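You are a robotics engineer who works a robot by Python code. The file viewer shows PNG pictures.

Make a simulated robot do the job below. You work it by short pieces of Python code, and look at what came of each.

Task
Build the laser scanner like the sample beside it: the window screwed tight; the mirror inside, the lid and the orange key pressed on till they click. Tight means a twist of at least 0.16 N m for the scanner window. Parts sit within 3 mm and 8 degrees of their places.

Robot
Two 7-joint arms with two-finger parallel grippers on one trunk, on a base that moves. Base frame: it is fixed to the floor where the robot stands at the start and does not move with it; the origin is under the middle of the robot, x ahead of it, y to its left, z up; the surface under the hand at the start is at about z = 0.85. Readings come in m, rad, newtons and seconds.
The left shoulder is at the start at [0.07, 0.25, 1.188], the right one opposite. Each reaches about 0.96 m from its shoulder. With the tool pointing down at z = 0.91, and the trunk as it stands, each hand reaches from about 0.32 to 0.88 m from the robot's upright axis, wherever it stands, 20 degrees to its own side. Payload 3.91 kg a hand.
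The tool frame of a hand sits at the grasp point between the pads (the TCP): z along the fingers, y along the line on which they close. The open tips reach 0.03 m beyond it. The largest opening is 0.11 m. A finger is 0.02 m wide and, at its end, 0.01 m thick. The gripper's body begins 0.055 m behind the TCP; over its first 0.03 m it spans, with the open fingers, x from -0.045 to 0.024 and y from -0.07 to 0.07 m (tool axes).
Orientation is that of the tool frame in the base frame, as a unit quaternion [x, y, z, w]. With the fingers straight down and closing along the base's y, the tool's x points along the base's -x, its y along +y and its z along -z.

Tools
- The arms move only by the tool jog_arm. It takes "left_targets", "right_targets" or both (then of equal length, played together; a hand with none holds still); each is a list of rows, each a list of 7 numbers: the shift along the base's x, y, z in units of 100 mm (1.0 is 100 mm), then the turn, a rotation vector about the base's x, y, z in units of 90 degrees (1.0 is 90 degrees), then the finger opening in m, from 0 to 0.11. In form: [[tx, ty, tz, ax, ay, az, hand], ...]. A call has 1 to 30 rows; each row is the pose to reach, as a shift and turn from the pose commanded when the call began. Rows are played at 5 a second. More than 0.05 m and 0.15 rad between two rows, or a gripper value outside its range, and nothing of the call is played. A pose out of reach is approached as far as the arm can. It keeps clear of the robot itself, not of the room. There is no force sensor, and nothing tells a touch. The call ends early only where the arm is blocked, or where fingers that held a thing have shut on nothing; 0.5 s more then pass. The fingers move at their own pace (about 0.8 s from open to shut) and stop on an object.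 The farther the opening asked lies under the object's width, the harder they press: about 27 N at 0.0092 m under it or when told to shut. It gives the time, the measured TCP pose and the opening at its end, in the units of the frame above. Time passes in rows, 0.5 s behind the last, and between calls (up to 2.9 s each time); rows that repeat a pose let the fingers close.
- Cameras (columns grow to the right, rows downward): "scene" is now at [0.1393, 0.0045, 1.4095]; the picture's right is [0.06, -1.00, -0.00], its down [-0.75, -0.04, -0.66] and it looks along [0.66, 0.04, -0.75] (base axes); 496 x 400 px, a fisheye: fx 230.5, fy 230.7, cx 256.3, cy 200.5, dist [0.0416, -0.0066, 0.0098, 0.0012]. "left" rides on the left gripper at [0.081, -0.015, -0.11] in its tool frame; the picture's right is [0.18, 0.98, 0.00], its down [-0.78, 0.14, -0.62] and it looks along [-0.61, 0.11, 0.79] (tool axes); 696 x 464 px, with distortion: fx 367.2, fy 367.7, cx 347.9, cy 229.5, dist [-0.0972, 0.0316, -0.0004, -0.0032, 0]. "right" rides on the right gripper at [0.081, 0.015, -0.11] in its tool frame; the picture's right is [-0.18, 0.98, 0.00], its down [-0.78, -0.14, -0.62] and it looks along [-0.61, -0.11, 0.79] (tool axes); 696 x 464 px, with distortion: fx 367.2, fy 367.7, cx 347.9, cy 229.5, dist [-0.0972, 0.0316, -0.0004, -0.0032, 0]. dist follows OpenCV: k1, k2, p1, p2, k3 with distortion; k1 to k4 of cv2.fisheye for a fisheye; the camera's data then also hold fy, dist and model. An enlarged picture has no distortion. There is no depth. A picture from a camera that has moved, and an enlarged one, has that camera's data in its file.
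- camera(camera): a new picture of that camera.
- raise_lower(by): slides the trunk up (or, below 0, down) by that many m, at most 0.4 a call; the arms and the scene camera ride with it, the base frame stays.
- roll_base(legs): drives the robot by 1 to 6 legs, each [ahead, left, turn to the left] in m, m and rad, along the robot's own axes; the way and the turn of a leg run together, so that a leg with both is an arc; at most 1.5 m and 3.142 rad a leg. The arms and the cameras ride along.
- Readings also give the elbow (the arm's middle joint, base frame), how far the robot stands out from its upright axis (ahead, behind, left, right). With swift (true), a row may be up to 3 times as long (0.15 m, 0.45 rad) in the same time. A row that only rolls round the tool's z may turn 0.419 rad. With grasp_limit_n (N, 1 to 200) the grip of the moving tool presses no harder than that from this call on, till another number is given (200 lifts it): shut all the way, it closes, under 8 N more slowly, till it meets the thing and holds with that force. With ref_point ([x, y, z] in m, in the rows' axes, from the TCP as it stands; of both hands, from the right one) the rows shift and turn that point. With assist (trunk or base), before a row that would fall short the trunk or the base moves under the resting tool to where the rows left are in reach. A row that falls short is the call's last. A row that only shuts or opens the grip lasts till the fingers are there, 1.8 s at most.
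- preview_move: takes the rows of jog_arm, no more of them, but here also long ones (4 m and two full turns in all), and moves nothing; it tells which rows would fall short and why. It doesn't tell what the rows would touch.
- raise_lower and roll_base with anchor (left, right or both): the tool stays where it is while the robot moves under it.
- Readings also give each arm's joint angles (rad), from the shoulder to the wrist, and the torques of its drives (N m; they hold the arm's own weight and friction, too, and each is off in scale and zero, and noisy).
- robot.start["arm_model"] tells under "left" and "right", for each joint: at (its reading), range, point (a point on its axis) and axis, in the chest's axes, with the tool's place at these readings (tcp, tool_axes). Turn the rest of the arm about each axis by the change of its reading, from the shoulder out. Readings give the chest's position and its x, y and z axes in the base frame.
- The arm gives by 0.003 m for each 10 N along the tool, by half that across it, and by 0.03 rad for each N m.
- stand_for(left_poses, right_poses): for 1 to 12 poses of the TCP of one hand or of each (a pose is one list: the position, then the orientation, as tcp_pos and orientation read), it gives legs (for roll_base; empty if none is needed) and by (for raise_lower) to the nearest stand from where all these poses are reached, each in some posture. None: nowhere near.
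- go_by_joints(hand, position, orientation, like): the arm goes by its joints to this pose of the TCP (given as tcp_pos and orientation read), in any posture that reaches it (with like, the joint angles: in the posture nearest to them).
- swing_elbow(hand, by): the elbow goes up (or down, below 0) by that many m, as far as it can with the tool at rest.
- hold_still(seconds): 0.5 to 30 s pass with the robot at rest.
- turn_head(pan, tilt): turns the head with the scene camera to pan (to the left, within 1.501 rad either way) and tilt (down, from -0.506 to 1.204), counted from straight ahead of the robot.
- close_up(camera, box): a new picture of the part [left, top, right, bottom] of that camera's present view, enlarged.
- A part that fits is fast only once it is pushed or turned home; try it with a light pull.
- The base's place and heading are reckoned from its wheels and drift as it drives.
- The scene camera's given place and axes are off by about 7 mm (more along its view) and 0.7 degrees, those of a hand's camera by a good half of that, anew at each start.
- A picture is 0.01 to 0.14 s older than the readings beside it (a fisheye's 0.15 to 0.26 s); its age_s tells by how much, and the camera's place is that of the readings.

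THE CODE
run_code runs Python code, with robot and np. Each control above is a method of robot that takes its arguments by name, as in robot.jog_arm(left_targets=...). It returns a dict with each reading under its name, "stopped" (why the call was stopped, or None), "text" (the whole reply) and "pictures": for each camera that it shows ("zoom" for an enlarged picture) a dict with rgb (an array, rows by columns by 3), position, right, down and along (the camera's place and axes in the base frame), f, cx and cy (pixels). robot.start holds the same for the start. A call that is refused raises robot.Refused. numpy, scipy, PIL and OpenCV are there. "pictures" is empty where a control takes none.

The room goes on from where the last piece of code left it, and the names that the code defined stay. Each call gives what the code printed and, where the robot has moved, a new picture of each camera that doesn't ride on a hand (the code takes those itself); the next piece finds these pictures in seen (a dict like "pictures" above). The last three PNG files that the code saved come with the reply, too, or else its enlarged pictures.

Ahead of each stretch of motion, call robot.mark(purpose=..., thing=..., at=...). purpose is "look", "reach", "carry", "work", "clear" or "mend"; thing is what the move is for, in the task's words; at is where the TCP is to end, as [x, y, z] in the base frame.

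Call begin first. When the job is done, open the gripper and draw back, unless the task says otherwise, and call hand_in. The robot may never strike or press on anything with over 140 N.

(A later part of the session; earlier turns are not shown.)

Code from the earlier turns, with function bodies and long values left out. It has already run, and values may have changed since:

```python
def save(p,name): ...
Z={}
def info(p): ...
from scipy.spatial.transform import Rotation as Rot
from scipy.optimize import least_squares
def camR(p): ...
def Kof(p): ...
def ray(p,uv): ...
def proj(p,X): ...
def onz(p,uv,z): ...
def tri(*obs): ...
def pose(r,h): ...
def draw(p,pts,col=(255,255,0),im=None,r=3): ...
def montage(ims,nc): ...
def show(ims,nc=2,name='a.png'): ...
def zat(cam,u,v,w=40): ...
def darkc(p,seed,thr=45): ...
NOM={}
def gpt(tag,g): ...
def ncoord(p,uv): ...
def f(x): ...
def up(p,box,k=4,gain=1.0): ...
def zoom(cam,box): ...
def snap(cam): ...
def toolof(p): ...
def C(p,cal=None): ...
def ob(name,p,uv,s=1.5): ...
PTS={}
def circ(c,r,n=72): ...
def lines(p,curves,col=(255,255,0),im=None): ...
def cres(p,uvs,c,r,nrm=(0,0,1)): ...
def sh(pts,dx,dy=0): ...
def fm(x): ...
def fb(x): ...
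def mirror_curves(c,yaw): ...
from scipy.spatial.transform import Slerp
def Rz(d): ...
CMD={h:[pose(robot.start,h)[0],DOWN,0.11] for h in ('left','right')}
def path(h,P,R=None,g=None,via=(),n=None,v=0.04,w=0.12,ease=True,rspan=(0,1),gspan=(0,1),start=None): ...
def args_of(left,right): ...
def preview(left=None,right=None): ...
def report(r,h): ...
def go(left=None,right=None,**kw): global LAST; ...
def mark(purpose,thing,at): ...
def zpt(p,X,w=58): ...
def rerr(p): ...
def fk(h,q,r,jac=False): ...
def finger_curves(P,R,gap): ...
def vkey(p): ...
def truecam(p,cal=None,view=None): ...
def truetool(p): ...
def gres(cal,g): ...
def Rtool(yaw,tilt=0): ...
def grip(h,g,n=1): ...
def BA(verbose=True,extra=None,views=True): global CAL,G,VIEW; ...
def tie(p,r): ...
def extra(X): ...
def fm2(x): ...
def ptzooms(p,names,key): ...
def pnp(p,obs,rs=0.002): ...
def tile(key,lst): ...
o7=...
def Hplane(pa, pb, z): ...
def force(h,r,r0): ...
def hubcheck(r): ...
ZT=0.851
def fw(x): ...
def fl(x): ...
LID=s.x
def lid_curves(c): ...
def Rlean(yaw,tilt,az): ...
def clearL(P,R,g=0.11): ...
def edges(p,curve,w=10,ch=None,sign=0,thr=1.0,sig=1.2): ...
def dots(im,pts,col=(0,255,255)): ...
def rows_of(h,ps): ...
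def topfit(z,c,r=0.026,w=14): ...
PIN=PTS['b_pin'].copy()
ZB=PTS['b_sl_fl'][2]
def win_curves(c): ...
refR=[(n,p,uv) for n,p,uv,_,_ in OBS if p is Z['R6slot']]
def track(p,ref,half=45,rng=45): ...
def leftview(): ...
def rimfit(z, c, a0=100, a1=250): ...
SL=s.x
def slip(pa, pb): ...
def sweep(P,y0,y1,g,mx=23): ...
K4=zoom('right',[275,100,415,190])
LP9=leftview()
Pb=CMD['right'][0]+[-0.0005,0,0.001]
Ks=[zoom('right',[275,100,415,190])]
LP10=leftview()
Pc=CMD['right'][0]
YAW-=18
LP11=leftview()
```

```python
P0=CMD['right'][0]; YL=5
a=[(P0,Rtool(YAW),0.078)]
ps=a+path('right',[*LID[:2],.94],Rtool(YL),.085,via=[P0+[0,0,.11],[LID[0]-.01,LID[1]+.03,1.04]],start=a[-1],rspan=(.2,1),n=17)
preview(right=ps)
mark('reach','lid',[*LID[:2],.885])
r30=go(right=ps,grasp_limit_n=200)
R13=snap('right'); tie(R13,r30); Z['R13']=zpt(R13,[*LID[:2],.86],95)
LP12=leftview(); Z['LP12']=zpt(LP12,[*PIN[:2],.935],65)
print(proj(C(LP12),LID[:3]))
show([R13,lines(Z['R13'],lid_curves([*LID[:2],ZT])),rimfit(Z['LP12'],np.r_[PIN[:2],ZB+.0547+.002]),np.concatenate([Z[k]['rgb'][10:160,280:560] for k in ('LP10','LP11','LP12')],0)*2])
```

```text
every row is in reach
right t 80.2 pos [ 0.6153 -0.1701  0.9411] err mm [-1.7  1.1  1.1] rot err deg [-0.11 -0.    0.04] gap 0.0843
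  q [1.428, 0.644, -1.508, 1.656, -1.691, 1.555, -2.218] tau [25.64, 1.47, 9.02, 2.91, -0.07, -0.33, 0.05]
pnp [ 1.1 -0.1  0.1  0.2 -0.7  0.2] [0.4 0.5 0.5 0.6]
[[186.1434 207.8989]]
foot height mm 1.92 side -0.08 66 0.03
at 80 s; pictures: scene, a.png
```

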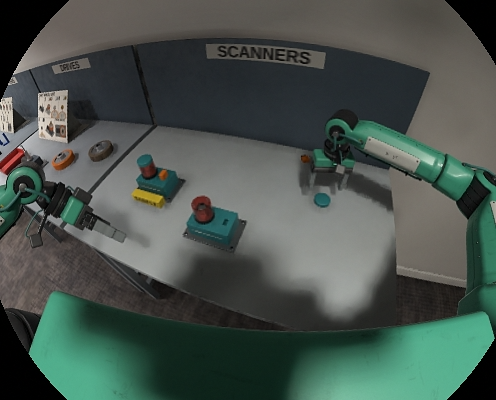

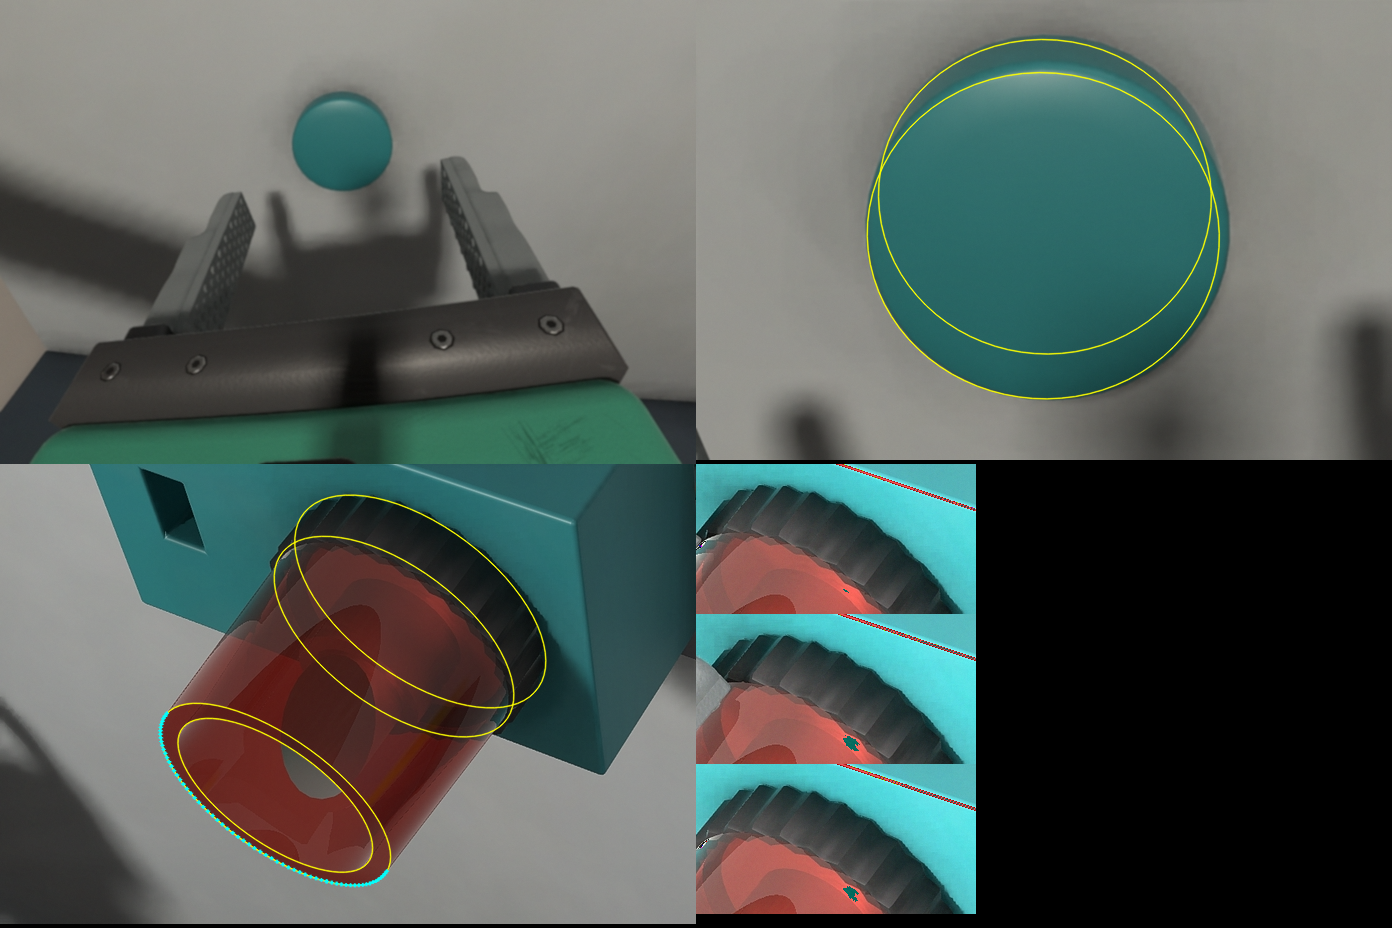

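```python
TEAL=np.array([-1,.5,.5])
def lidsil(z,c,zb,zt,r,w=12):
    o=C(z)['position']; out=[]
    for zz,sg in ((zt,1),(zb,-1)):
        cv=circ([c[0],c[1],zz],r,90); d=(np.array(c[:2])-o[:2]); D=np.linalg.norm(d); m=sg*(((cv[:,:2]-c[:2])@d)/D+r*r/D)>0.004; uv=proj(C(z),cv)
        out.append([x for x in edges(z,cv,w,TEAL,-1,0.6) if m[np.argmin(np.linalg.norm(uv-x,axis=1))]])
    return out
zs=[Z['R13'],Z['Rlid'],Z['lid2']]; sil=[lidsil(z,LID,ZT,LID[2],.0265) for z in zs]
def fl(x):
    out=[]
    for i,(z,(et,eb)) in enumerate(zip(zs,sil)):
        d=x[5+2*i:7+2*i]; out+=list(np.array(cres(z,et,[*(x[:2]+d),x[2]],x[4])+cres(z,eb,[*(x[:2]+d),x[3]],x[4]))/0.8)+list(d/0.0012)
    return out
s=least_squares(fl,[*LID[:3],ZT,.0265]+[0]*6); print(s.x,np.std(s.fun),np.sqrt(np.diag(np.linalg.inv(s.jac.T@s.jac)))[:5]); LD=s.x[:5]; LDd=s.x[5:7]
ims=[dots(lines(z,[circ(LD[:3],LD[4]),circ([*LD[:2],LD[3]],LD[4])]),a+b) for z,(a,b) in zip(zs,sil)]
zs=[Z['Lsam2'],Z['sam4']]; sil=[lidsil(z,SL,SL[4],SL[2],.0265) for z in zs]
s=least_squares(fl,[*SL[:3],SL[4],.0265]+[0]*4,loss='cauchy'); print('sample',s.x,s.x[2:4]-ZB); SL2=s.x
show(ims+[dots(lines(zs[1],[circ(SL2[:3],SL2[4]),circ([*SL2[:2],SL2[3]],SL2[4])]),sil[1][0]+sil[1][1])])
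print(truetool(R13)[0])
```

```text
[ 0.6156 -0.1709  0.8661  0.8537  0.0266  0.0006  0.0004 -0.0004 -0.0001
 -0.0002 -0.0002] 0.35735904299306653 [0.0011 0.0007 0.0014 0.0012 0.0002]
sample [ 0.6578  0.4166  0.9763  0.9637  0.0265  0.0002 -0.0005 -0.0002  0.0005] [0.0694 0.0568]
[ 0.6165 -0.1696  0.9411]
at 80 s; pictures: a.png
```

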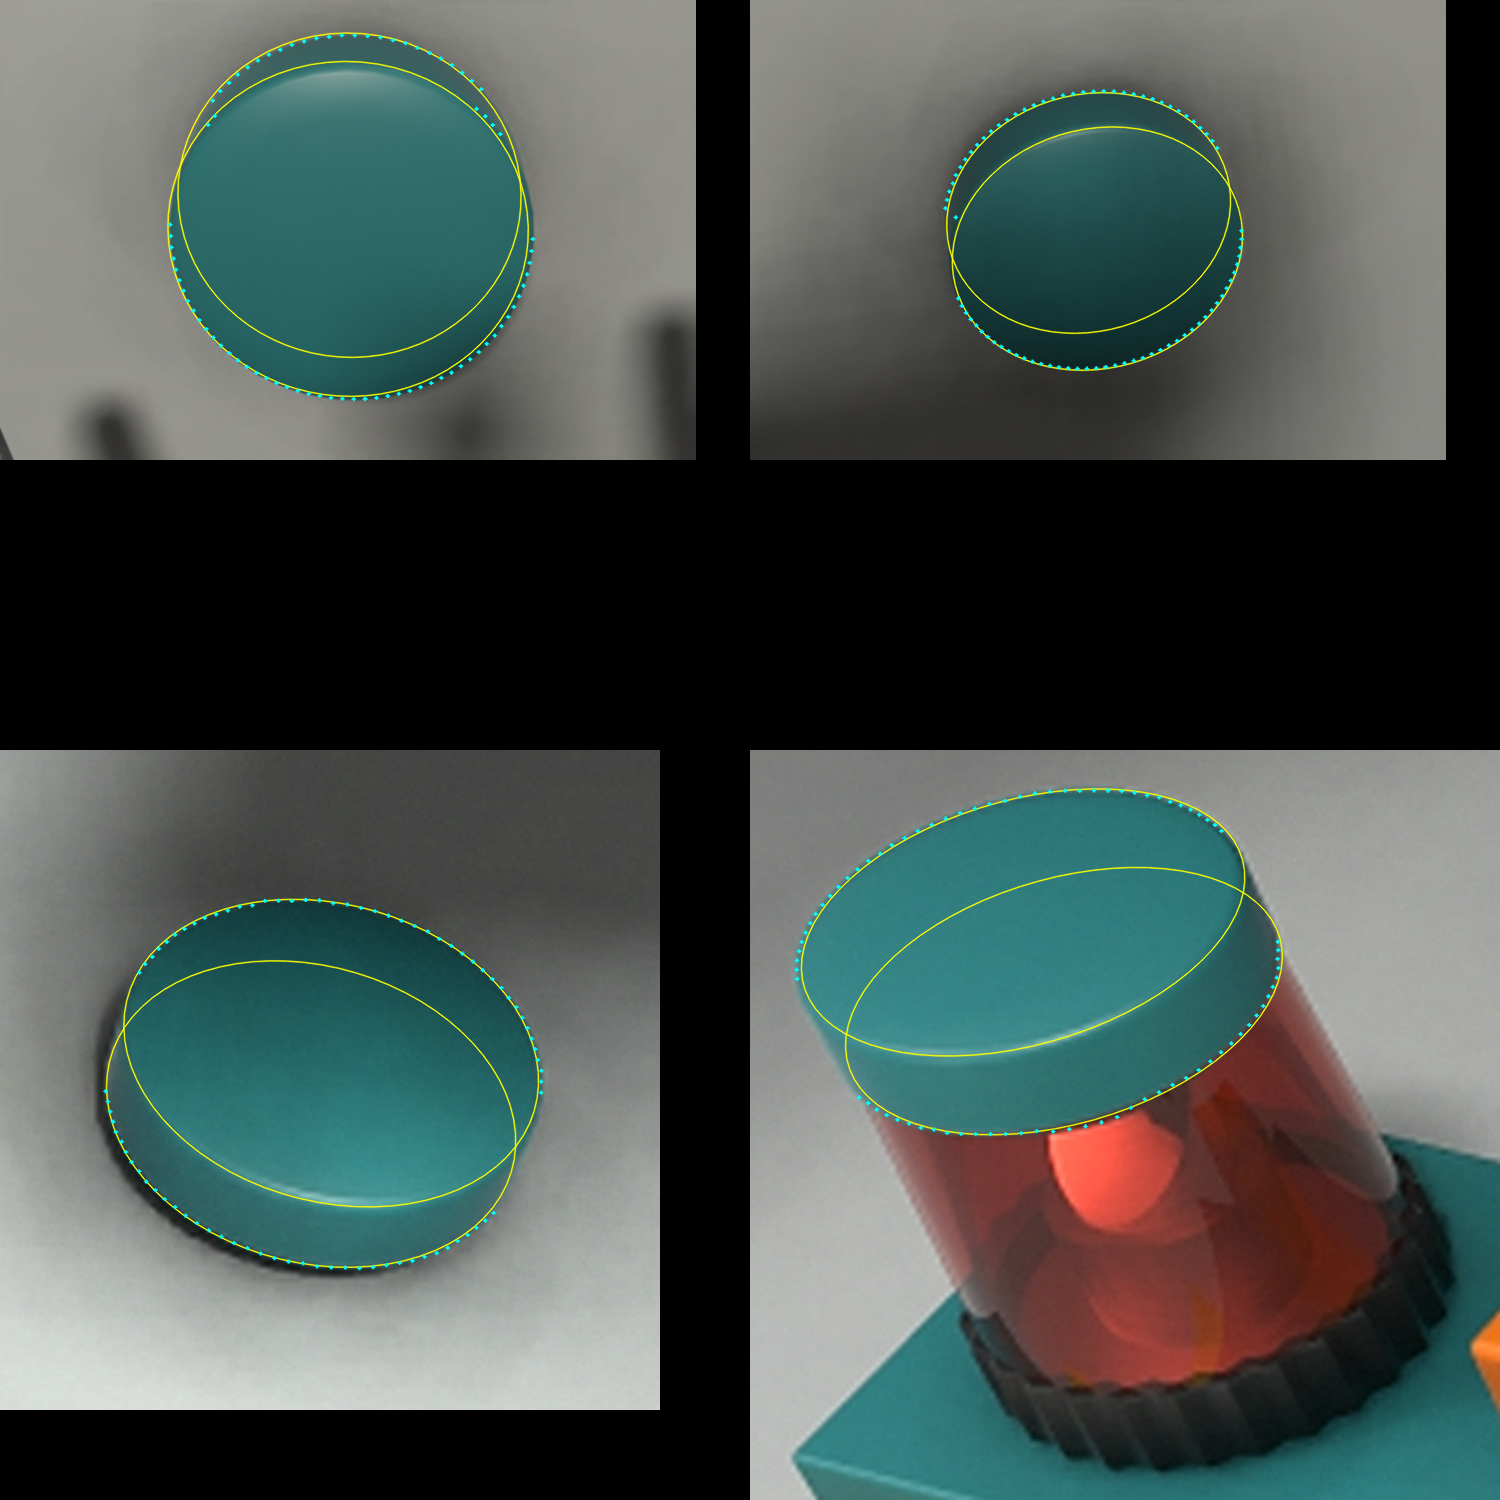

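```python
Pl=np.array([0.6168,-0.1718,0.883])
mark('reach','lid',Pl)
r31=go(right=path('right',Pl,g=0.072,n=5))
R14=snap('right'); tie(R14,r31); Z['R14']=zpt(R14,[*LD[:2],.86],115)
LTH=LD[2]-LD[3]; LR=0.02655
def lidfit(z,c,w=20,n=2):
    for k in range(n):
        et,eb=lidsil(z,c,c[2],c[2]+LTH,LR,w if k==0 else 6)
        s=least_squares(lambda x:cres(z,et,[x[0],x[1],x[2]+LTH],LR)+cres(z,eb,x,LR)+[(x[2]-c[2])/.02],c,loss='cauchy',f_scale=.2); c=s.x
    return c,dots(lines(z,[circ(c,LR),circ(c+[0,0,LTH],LR)]),et+eb)
c,im=lidfit(Z['R14'],np.r_[LD[:2],LD[3]]); Pt,Rt=truetool(R14); print(c,'in tool',Rt.inv().apply(c-Pt))
show([R14,im])
```

```text
right t 81.5 pos [ 0.6158 -0.1712  0.8858] err mm [-1.   0.6  2.8] rot err deg [-0.12  0.11 -0.07] gap 0.0732
  q [1.351, 0.632, -1.545, 1.623, -1.756, 1.48, -2.229] tau [24.9, 1.39, 9.67, 2.53, -0.11, -0.11, -0.01]
[ 0.6157 -0.171   0.8551] in tool [-0.0001 -0.      0.0301]
at 82 s; pictures: scene, a.png
```

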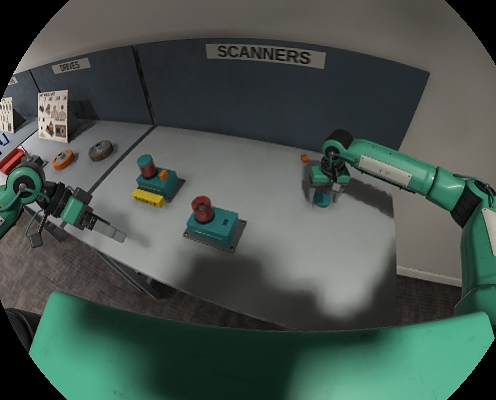

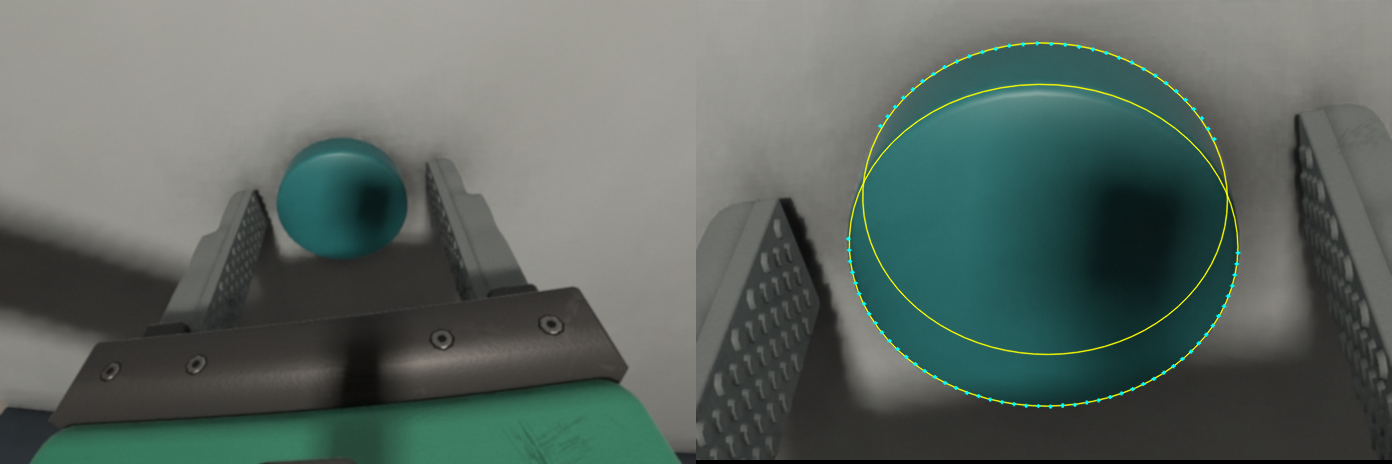

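```python
LB=Rt.inv().apply(c-Pt); ZW=ZB+.0567
P0=CMD['right'][0]; YD=35; Pq=np.array([PIN[0]+.0018,PIN[1]-.001,ZW+.030+.012])
r32=go(right=grip('right',0))
mark('carry','lid',Pq-[0,0,.012])
r33=go(right=path('right',Pq,Rtool(YD),via=[P0+[0,0,.17],Pq+[0.01,-.03,.07],Pq+[0,0,.05]],n=16,rspan=(.15,.9)))
R15=snap('right'); tie(R15,r33); Pt,Rt=pnp(R15,track(R15,refR+o7[:2]))
Z['R15']=zpt(R15,Pt+Rt.apply(LB-[0,0,.006]),115); c,im=lidfit(Z['R15'],Pt+Rt.apply(LB),6); print('in tool',Rt.inv().apply(c-Pt),LB)
b=Pt+Rt.apply(LB); print('lid-window',(b-[*PIN[:2],ZW])*1000)
LP13=leftview(); Z['LP13']=zpt(LP13,[*PIN[:2],.96],65)
def lid_curves(c): c=np.array(c); return [circ(c,LR),circ(c+[0,0,LTH],LR)]
show([R15,im,lines(Z['LP13'],lid_curves(b)+[circ([*PIN[:2],ZW],.026)]),Z['LP13']])
```

```text
right t 82.5 pos [ 0.6143 -0.1718  0.8842] err mm [-2.5  0.   1.2] rot err deg [ 0.11  0.   -0.07] gap 0.052
  q [1.349, 0.635, -1.543, 1.625, -1.754, 1.475, -2.232] tau [24.26, 1.54, 8.11, 2.7, -0.18, -0.23, 0.03]
right t 86.1 pos [0.494  0.1787 1.0056] err mm [-1.7  0.2  0.1] rot err deg [ 0.18  0.18 -0.09] gap 0.052
  q [1.531, -0.094, -1.499, 1.466, -1.616, 1.637, -2.194] tau [25.22, -0.41, 8.96, 1.86, -0.16, -0.13, 0.0]
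pnp [-1.  -1.5  1.   0.1 -1.5 -0.5] [0.8 1.  1.8 0.5 0.4 0.8]
in tool [0.     0.     0.0296] [-0.0001 -0.      0.0301]
lid-window [-0.4705 -0.1717 12.7163]
pnp [ 1.   0.1  0.2  0.2 -0.5  0.2] [0.5 0.4 0.6 0.4]
at 86 s; pictures: scene, a.png
```

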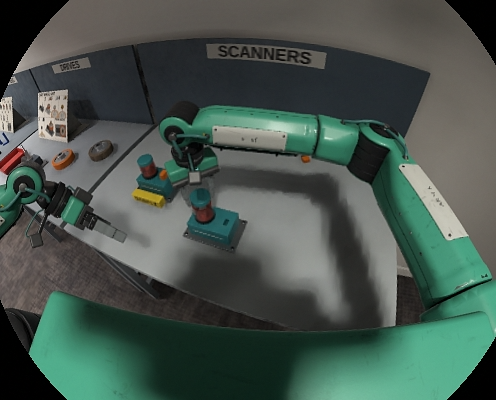

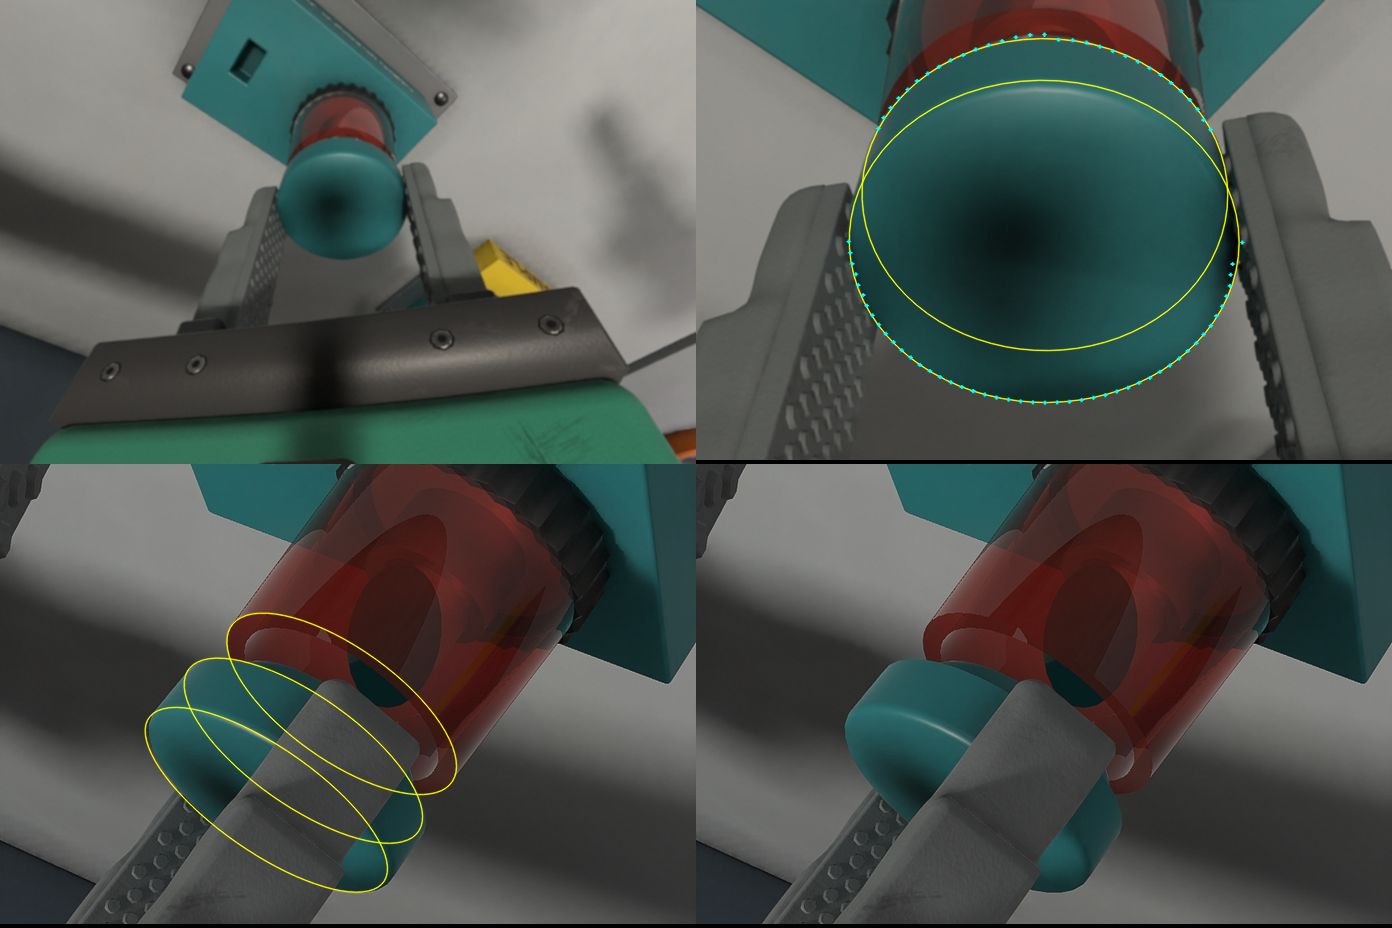

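```python
Rd=Rtool(YD); Pa=CMD['right'][0]+[0.0006,0,0]
mark('work','lid',Pa-[0,0,.0127])
r34=go(right=[(Pa+[0,0,dz],Rd,0) for dz in (-.002,-.005,-.008,-.0105,-.012)])
def lidcheck(r):
    p=snap('right'); tie(p,r); Pt,Rt=pnp(p,track(p,refR+o7[:2]))
    z=zpt(p,Pt+Rt.apply(LB-[0,0,.006]),115); c,im=lidfit(z,Pt+Rt.apply(LB),8); print('in tool',Rt.inv().apply(c-Pt))
    print('lid-window',(Pt+Rt.apply(LB)-[*PIN[:2],ZW])*1000,(c-[*PIN[:2],ZW])*1000,'F',force('right',r,r33))
    l=leftview(); zl=zpt(l,[*PIN[:2],.96],58)
    show([p,im,lines(zl,lid_curves([*PIN[:2],ZW])),zl]); return zl
zl1=lidcheck(r34)
```

```text
right t 87.4 pos [0.4945 0.1777 0.9955] err mm [-1.8 -0.8  2. ] rot err deg [ 0.18  0.18 -0.09] gap 0.052
  q [1.517, -0.091, -1.513, 1.466, -1.63, 1.623, -2.197] tau [24.9, 0.37, 9.03, 1.58, -0.19, -0.05, 0.06]
pnp [ 0.3 -1.2  1.6 -0.4 -1.3  0.8] [0.9 1.3 2.1 0.6 0.4 0.8]
in tool [-0.0002 -0.      0.0299]
lid-window [ 0.3    -0.7751  1.6292] [ 0.326  -0.7475  1.8484] F [ 0.6 -0.8 -0.3]
pnp [ 1.1 -0.   0.2  0.3 -0.4 -0.2] [0.4 0.3 0.3 0.3]
at 87 s; pictures: scene, a.png
```

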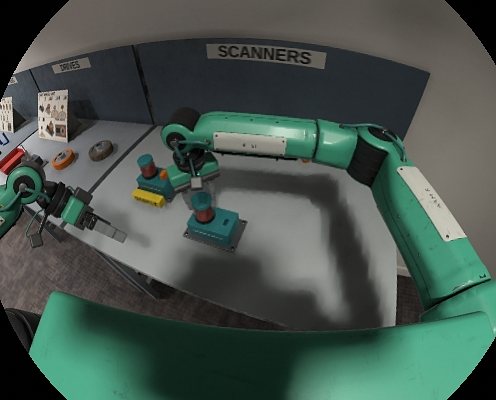

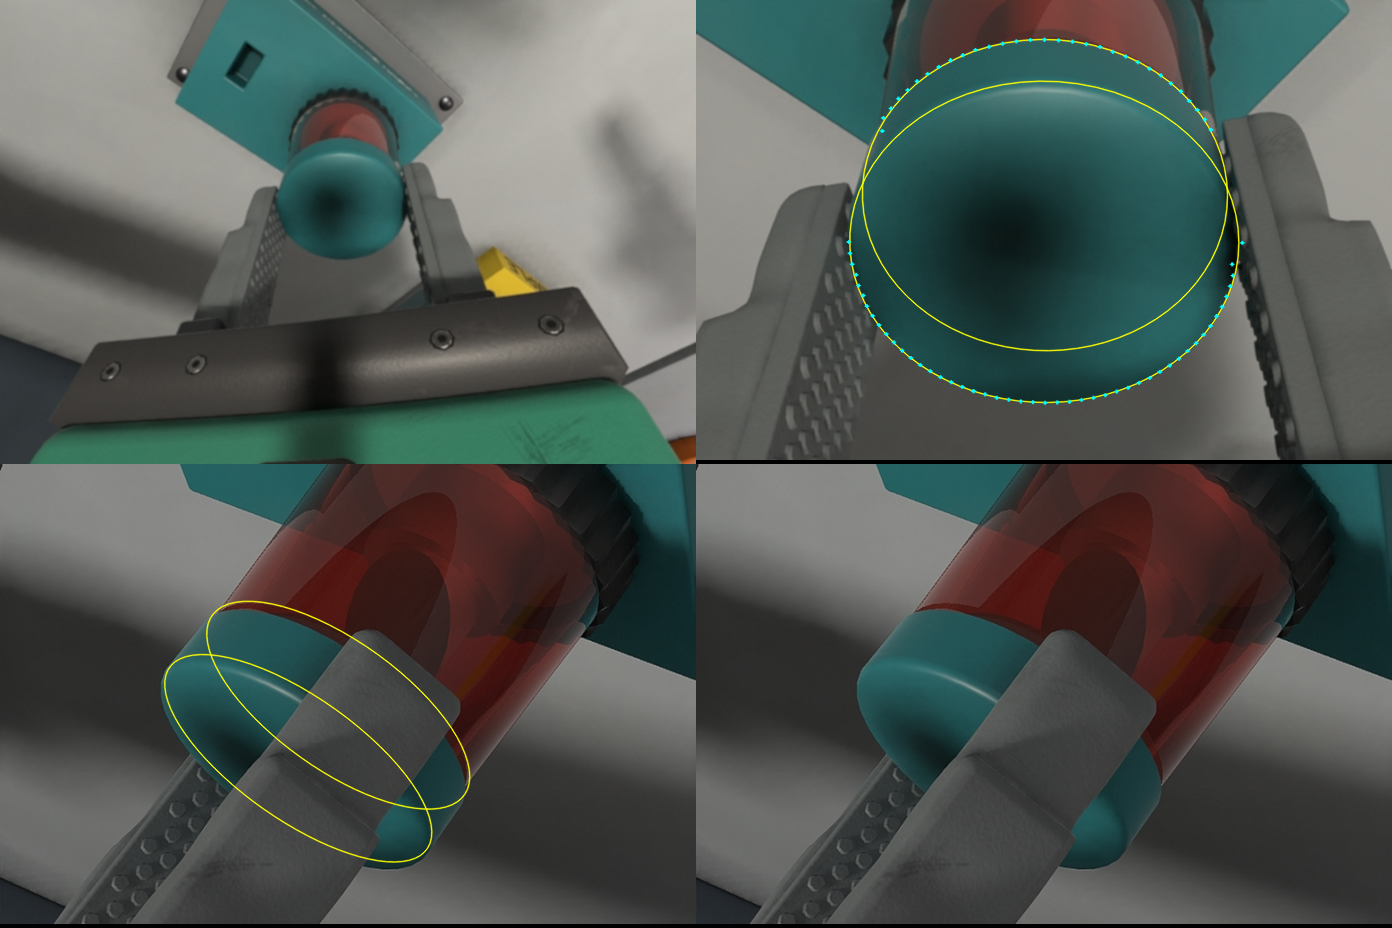

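```python
Pa=CMD['right'][0]+[0,0.0004,0]
mark('work','lid',Pa-[0,0,.0016])
r35=go(right=[(Pa+[0,0,dz],Rd,0) for dz in (-.002,-.0045,-.007,-.009,-.009)])
zl2=lidcheck(r35)
```

```text
right t 88.5 pos [0.4948 0.1792 0.9928] err mm [-1.5  0.3  8.3] rot err deg [-0.22 -0.07 -0.09] gap 0.052
  q [1.515, -0.096, -1.518, 1.459, -1.634, 1.623, -2.197] tau [18.4, -0.39, 3.49, 1.34, -0.12, -0.48, 0.1]
pnp [-0.6 -1.2  0.4  0.9 -2.3 -1. ] [0.9 1.1 1.9 0.7 0.5 0.9]
in tool [-0.0001 -0.      0.0298]
lid-window [-0.1629 -0.5093 -0.3187] [-0.1522 -0.5249 -0.0712] F [  0.5   1.5 -15.7]
pnp [-0.9  0.9 -0.   0.2  1.5 -1.7] [0.6 0.5 0.6 0.2]
at 89 s; pictures: scene, a.png
```

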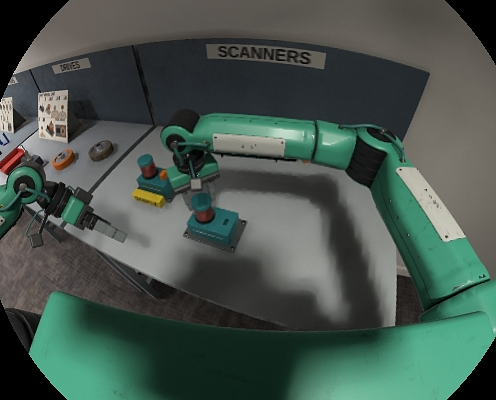

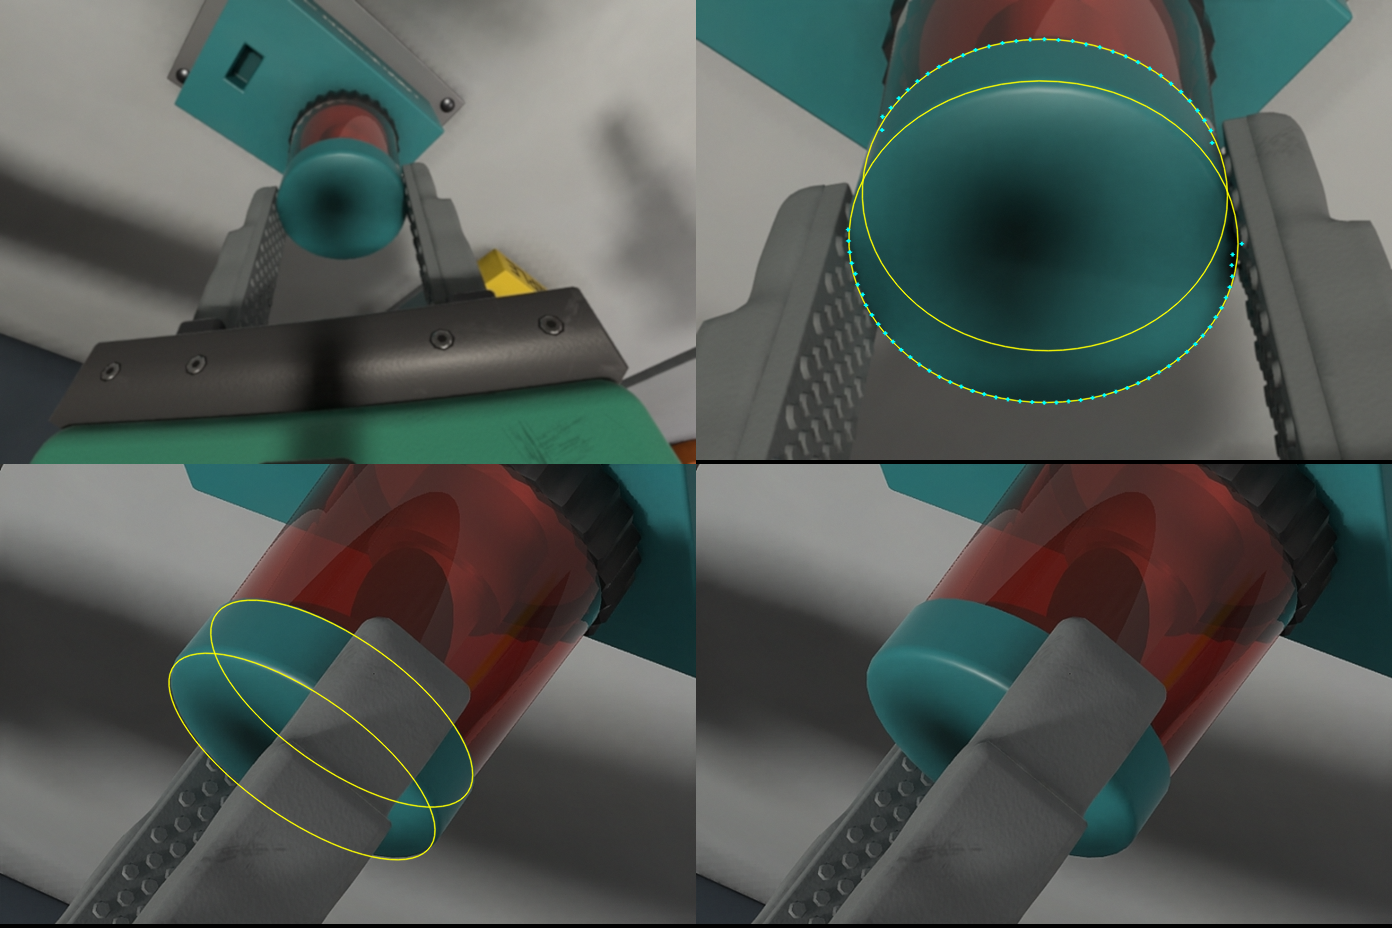

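```python
Pc=CMD['right'][0].copy()
mark('work','lid',Pc+[0,0,.0135])
r36=go(right=[(Pc+[0,0,dz],Rd,0) for dz in (.003,.006)])
r37=go(right=[(Pc+[0,0,dz],Rd,0) for dz in (.007,.009,.0115,.0135)],grasp_limit_n=4)
zl3=lidcheck(r37)
S7=snap('scene'); Z['S7key']=up(zpt(S7,[.825,-.13,.86],13),[158,158,338,338],4,1.5)
show([Z['S7key'],Z['key3']],2,'b.png')
```

```text
right t 89.1 pos [0.4949 0.1793 0.9929] err mm [-1.4  0.4  2.4] rot err deg [-0.29  0.15 -0.09] gap 0.052
  q [1.517, -0.096, -1.518, 1.459, -1.63, 1.625, -2.197] tau [24.98, -0.99, 8.42, 0.91, -0.15, -0.96, 0.09]
right t 90.3 pos [0.495  0.1798 0.9976] err mm [-1.3  0.9 -0.4] rot err deg [ 0.07  0.14 -0.09] gap 0.0534
  q [1.522, -0.091, -1.511, 1.468, -1.627, 1.625, -2.194] tau [28.89, 0.46, 11.11, 2.61, -0.12, -0.05, 0.09]
pnp [-0.3 -2.1  0.7  0.5 -1.9  0.9] [0.6 1.2 2.  0.7 0.3 0.8]
in tool [ 0.0003 -0.0001  0.0342]
lid-window [ 0.249  -0.2118  4.0215] [-0.0765 -0.5152 -0.1173] F [-0.9 -3.1  8.1]
pnp [ 0.8  0.1  0.4 -1.1 -0.3 -2.1] [0.4 0.4 0.4 0.3]
at 90 s; pictures: scene, a.png, b.png
```

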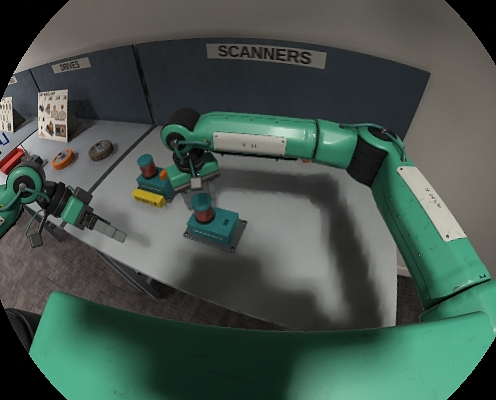

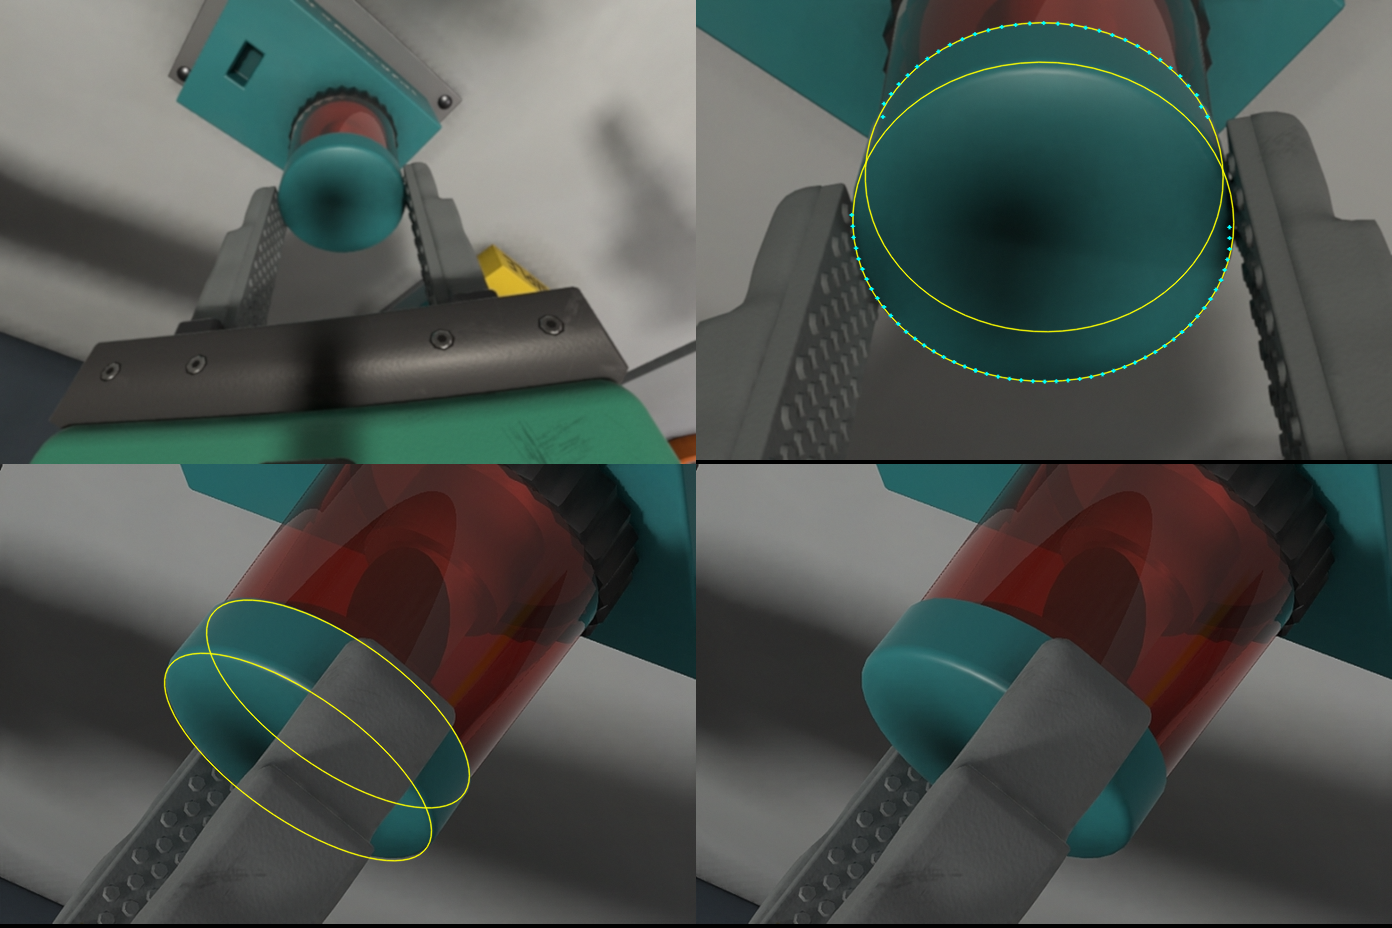

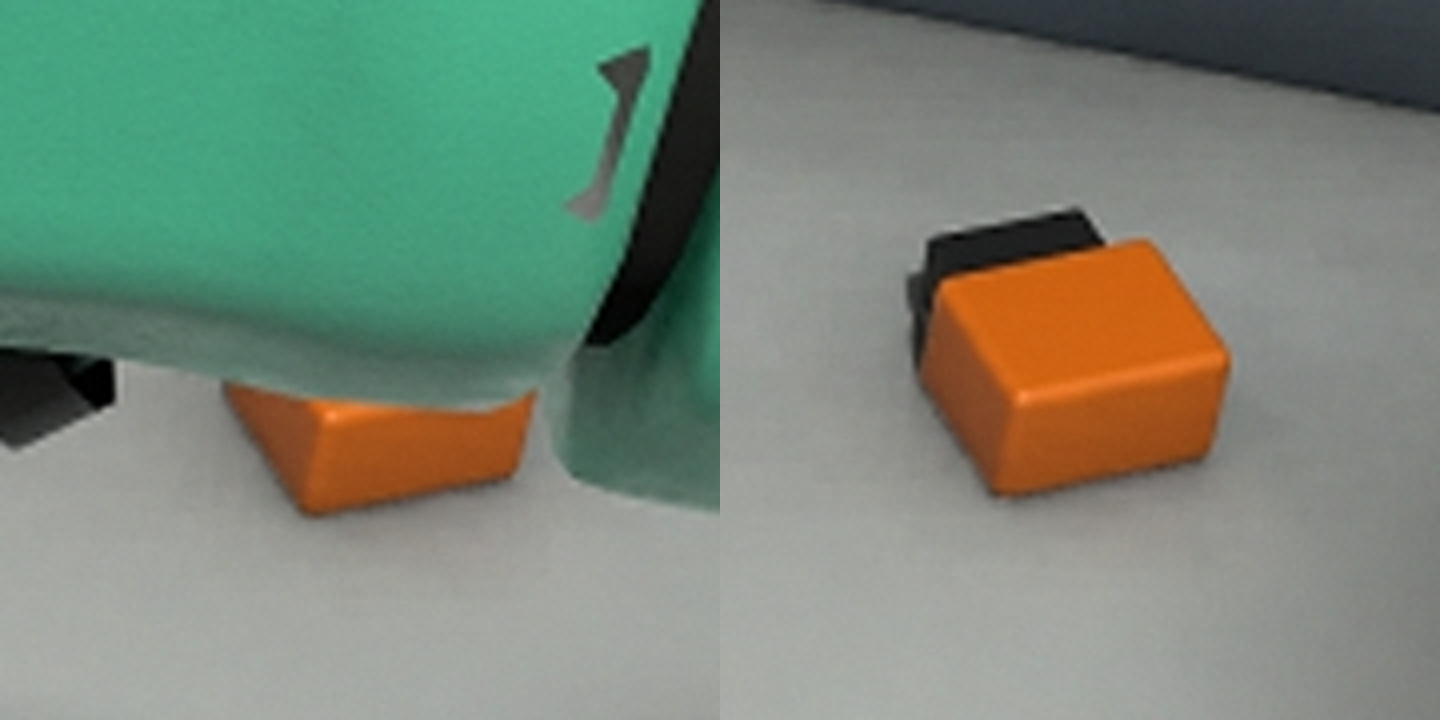

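```python
KO=[(Z['key3'],sh([uv],720)[0],t) for uv,t in [((1079,207),('p',-1,1)),((927,238),('p',1,1)),((938,280),(0,1,1)),((1150,238),(0,-1,1)),((1233,357),(1,-1,1)),((1017,402),(1,1,1)),((998,499),(1,1,-1)),((1211,457),(1,-1,-1)),((921,375),(0,1,-1))]]
KO+=[(Z['Lkey'],uv,t) for uv,t in [((215,190),(1,-1,1)),((289,297),(0,-1,1)),((402,280),(0,1,1)),((446,252),(0,1,-1)),((375,146),(1,1,-1)),((264,165),(1,-1,-1)),((345,334),('p',-1,1)),((424,320),('p',1,1)),((452,301),('p',1,-1))]]
KO+=[(Z['L3key'],sh([uv],0,464)[0],t) for uv,t in [((100,510),(1,1,-1)),((325,692),(0,1,-1)),((241,768),(0,1,1)),((86,850),(0,-1,1)),((215,891),('p',-1,1)),((323,837),('p',1,1)),((375,786),('p',1,-1))]]
def kpt(t,D):
    H,W,T,l,w,th=D
    return np.array([l,t[1]*w/2,t[2]*th/2]) if t[0]=='p' else np.array([-H*t[0],t[1]*W/2,t[2]*T/2])
def fkx(x):
    out=[]
    for p,uv,t in KO:
        i=0 if p is Z['key3'] else (1 if p is Z['Lkey'] else 2)
        X=x[:3]+x[10+3*i:13+3*i]+Rz(x[3]).apply(kpt(t,x[4:10])); o,d=ray(C(p),uv); out+=list(np.cross(X-o,d)/0.0003)
    return np.r_[out,x[10:]/0.0007]
s=least_squares(fkx,[.83,-.13,.858,20,.024,.028,.016,.011,.02,.01]+[0]*9); print(s.x,np.std(s.fun)); KP=s.x[:3].copy(); KY=s.x[3]; KD=s.x[4:10].copy()
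def key_curves(P,R):
    H,W,T,l,w,th=KD; out=[]
    for a0,a1,b,c in ((-H,0,W/2,T/2),(0,l,w/2,th/2)):
        q=[(b,c),(-b,c),(-b,-c),(b,-c),(b,c)]
        out+=[[(a,)+x for x in q] for a in (a0,a1)]+[[(a0,)+x,(a1,)+x] for x in q[:4]]
    return [P+R.apply(c) for c in out]
show([lines(Z[k],key_curves(KP,Rz(KY))) for k in ('key3','Lkey','L3key','S7key')])
SLOT=np.mean([PTS[n] for n in ('b_sl_fl','b_sl_fr','b_sl_nl','b_sl_nr')],0); v=PTS['b_fl']+PTS['b_nl']-PTS['b_fr']-PTS['b_nr']; BY=np.degrees(np.arctan2(v[1],v[0])); print(SLOT,BY)
AL=45; Rk=Rtool(KY,AL)
# lowest fingertip corner: 2 mm over the table, upper corner 3.5 mm behind the key's shoulder
Lc=KP+Rz(KY).apply([-0.0035-0.0195*np.cos(np.radians(AL)),0,-KD[2]/2+0.002]); Pk=Lc-Rk.apply([0.0097,0,0.03]); print(Pk,Lc,'camera',Pk+Rk.apply(NOM['right'][0]))
RkeyT=Rz(BY-180)*Rot.from_euler('y',90,degrees=True)
Ri=RkeyT*Rz(KY).inv()*Rk; Pi=SLOT+(RkeyT*Rz(KY).inv()).apply(Pk-KP); print(Pi,Ri.apply([0,0,1]),'camera',Pi+Ri.apply(NOM['right'][0]))
P0=CMD['right'][0]; Ppre=Pk-Rk.apply([0,0,.03])+[0,0,.025]
a=[(P0,Rd,0.07)]; pk=a+path('right',Ppre,Rk,.06,via=[P0+[0,0,.08],[.70,-.11,1.05]],start=a[-1],rspan=(.1,.95),n=17)
preview(right=pk+[(Pk,Rk,.05),(Pk+[-.03,0,.12],Rk,.05),((Pk+Pi)/2+[0,0,.12],Slerp([0,1],Rot.concatenate([Rk,Ri]))(.5),.05),(Pi+[0,0,.05],Ri,.05),(Pi-[0,0,.01],Ri,.05)])
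```

```text
[ 0.8328 -0.1281  0.858  19.819   0.0234  0.0267  0.0146  0.01    0.0193
  0.0096 -0.      0.0001 -0.     -0.     -0.     -0.      0.0001 -0.0001
  0.    ] 0.4003926099720943
[0.4781 0.1174 0.9069] 75.77534609538539
[ 0.803  -0.1388  0.8808] [ 0.8165 -0.134   0.8527] camera [ 0.669  -0.1718  0.9018]
[0.4725 0.0953 0.9386] [ 0.1738  0.6854 -0.7071] camera [0.4814 0.0714 1.0758]
every row is in reach
at 90 s; pictures: scene, a.png
```

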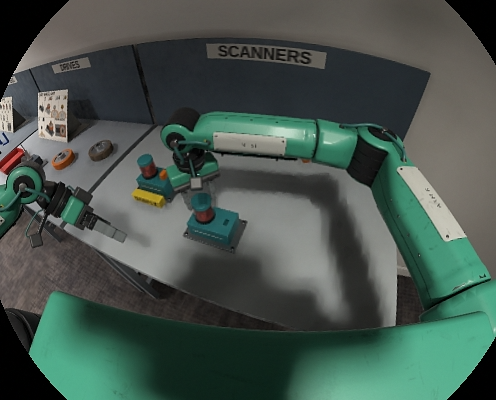

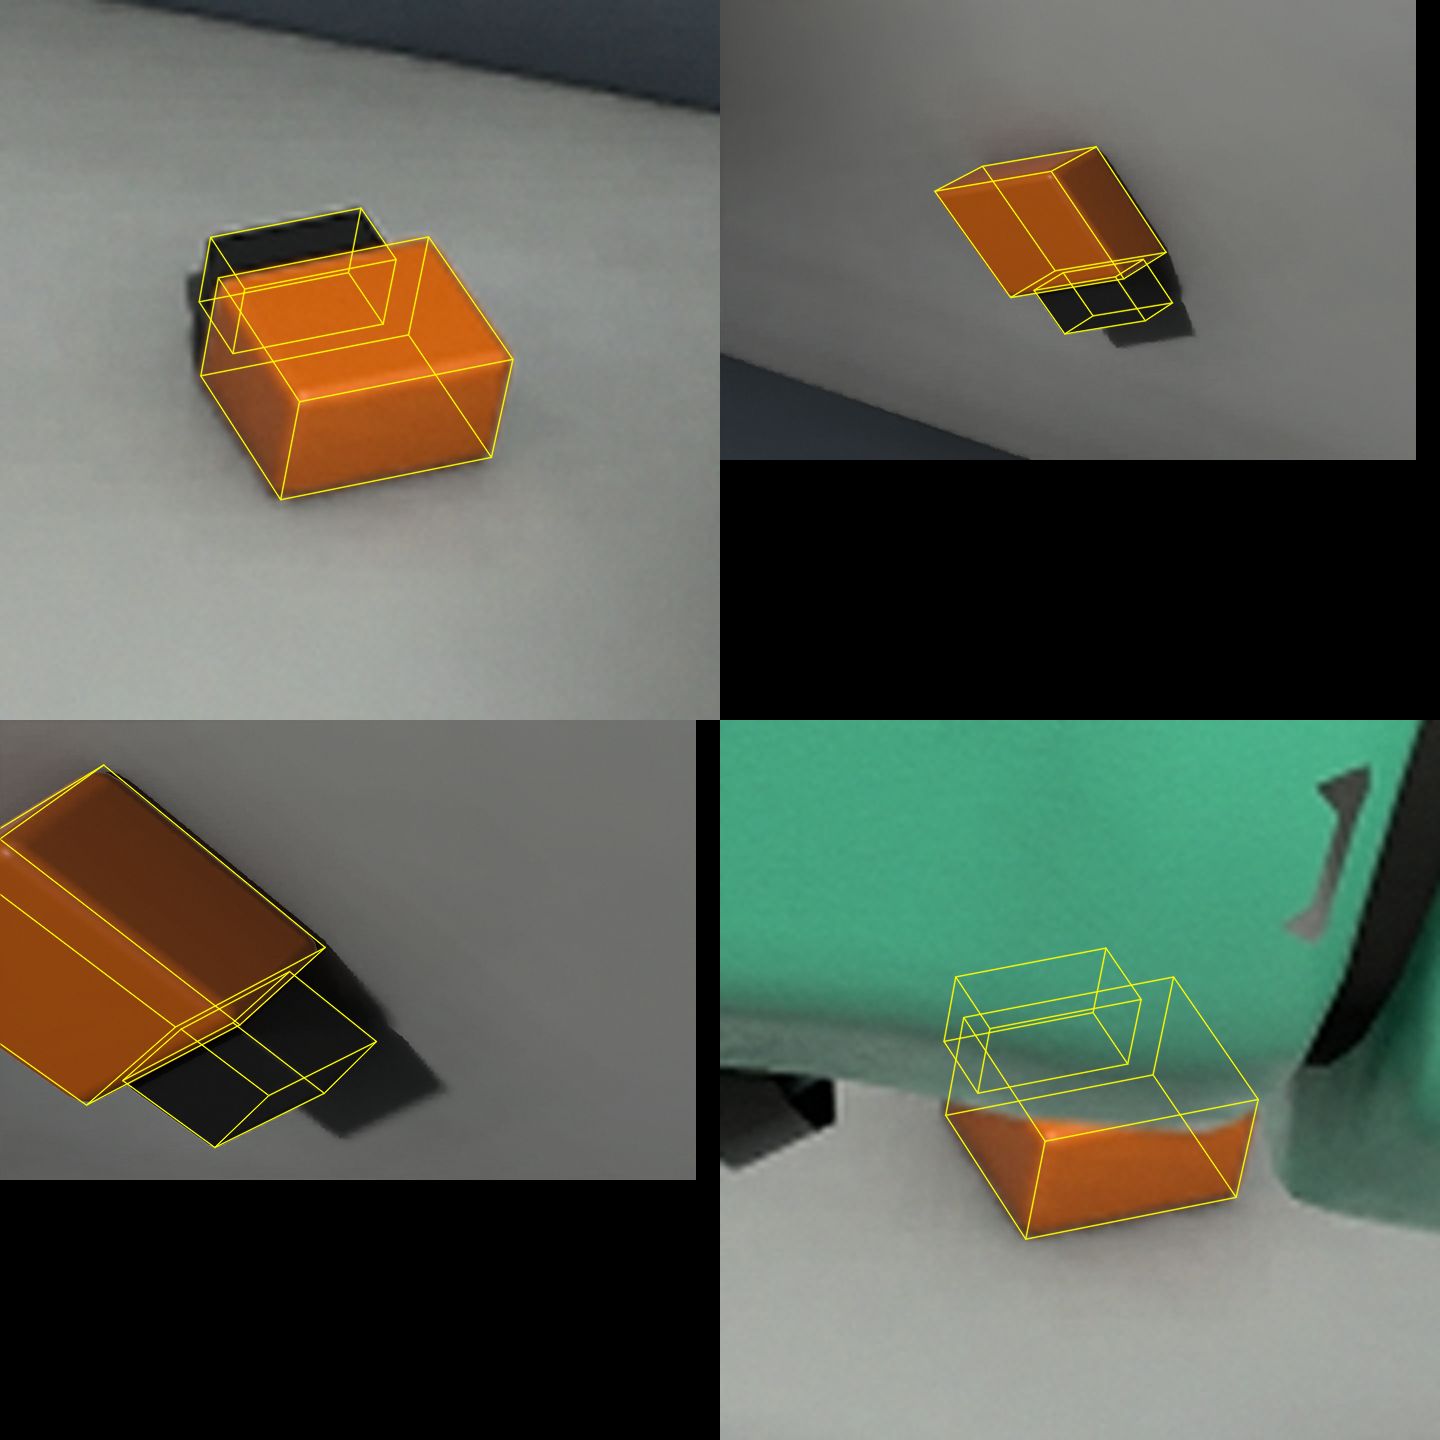

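```python
mark('reach','orange key',Pk)
r38=go(right=pk,grasp_limit_n=200)
R16=snap('right'); tie(R16,r38); Z['R16']=zpt(R16,KP-[.01,0,0],58)
S8=snap('scene'); Z['S8']=up(zpt(S8,KP+[-.04,-.01,.02],22),[0,0,496,496],2,1.5)
Pt,Rt=truetool(R16); print(Pt)
LP14=leftview(); Z['LP14']=zpt(LP14,KP+[-.02,0,0.01],58)
show([R16,lines(Z['R16'],key_curves(KP,Rz(KY))),lines(Z['LP14'],key_curves(KP,Rz(KY))+finger_curves(Pt,Rt,.061))]); show([lines(Z['S8'],key_curves(KP,Rz(KY))+finger_curves(Pt,Rt,.061))],1,'b.png')
```

```text
right t 94.6 pos [ 0.7814 -0.1475  0.9284] err mm [-1.7 -1.5  1.4] rot err deg [0.12 0.01 0.05] gap 0.0613
  q [1.318, 0.607, -1.501, 1.475, -2.269, 0.826, -2.402] tau [28.1, 2.42, 10.14, 3.41, -0.39, -0.67, 0.04]
[ 0.7815 -0.1456  0.9289]
pnp [ 0.9  0.1  0.3 -1.3 -0.2 -2.1] [0.2 0.4 0.6 0.5]
at 95 s; pictures: scene, a.png, b.png
```

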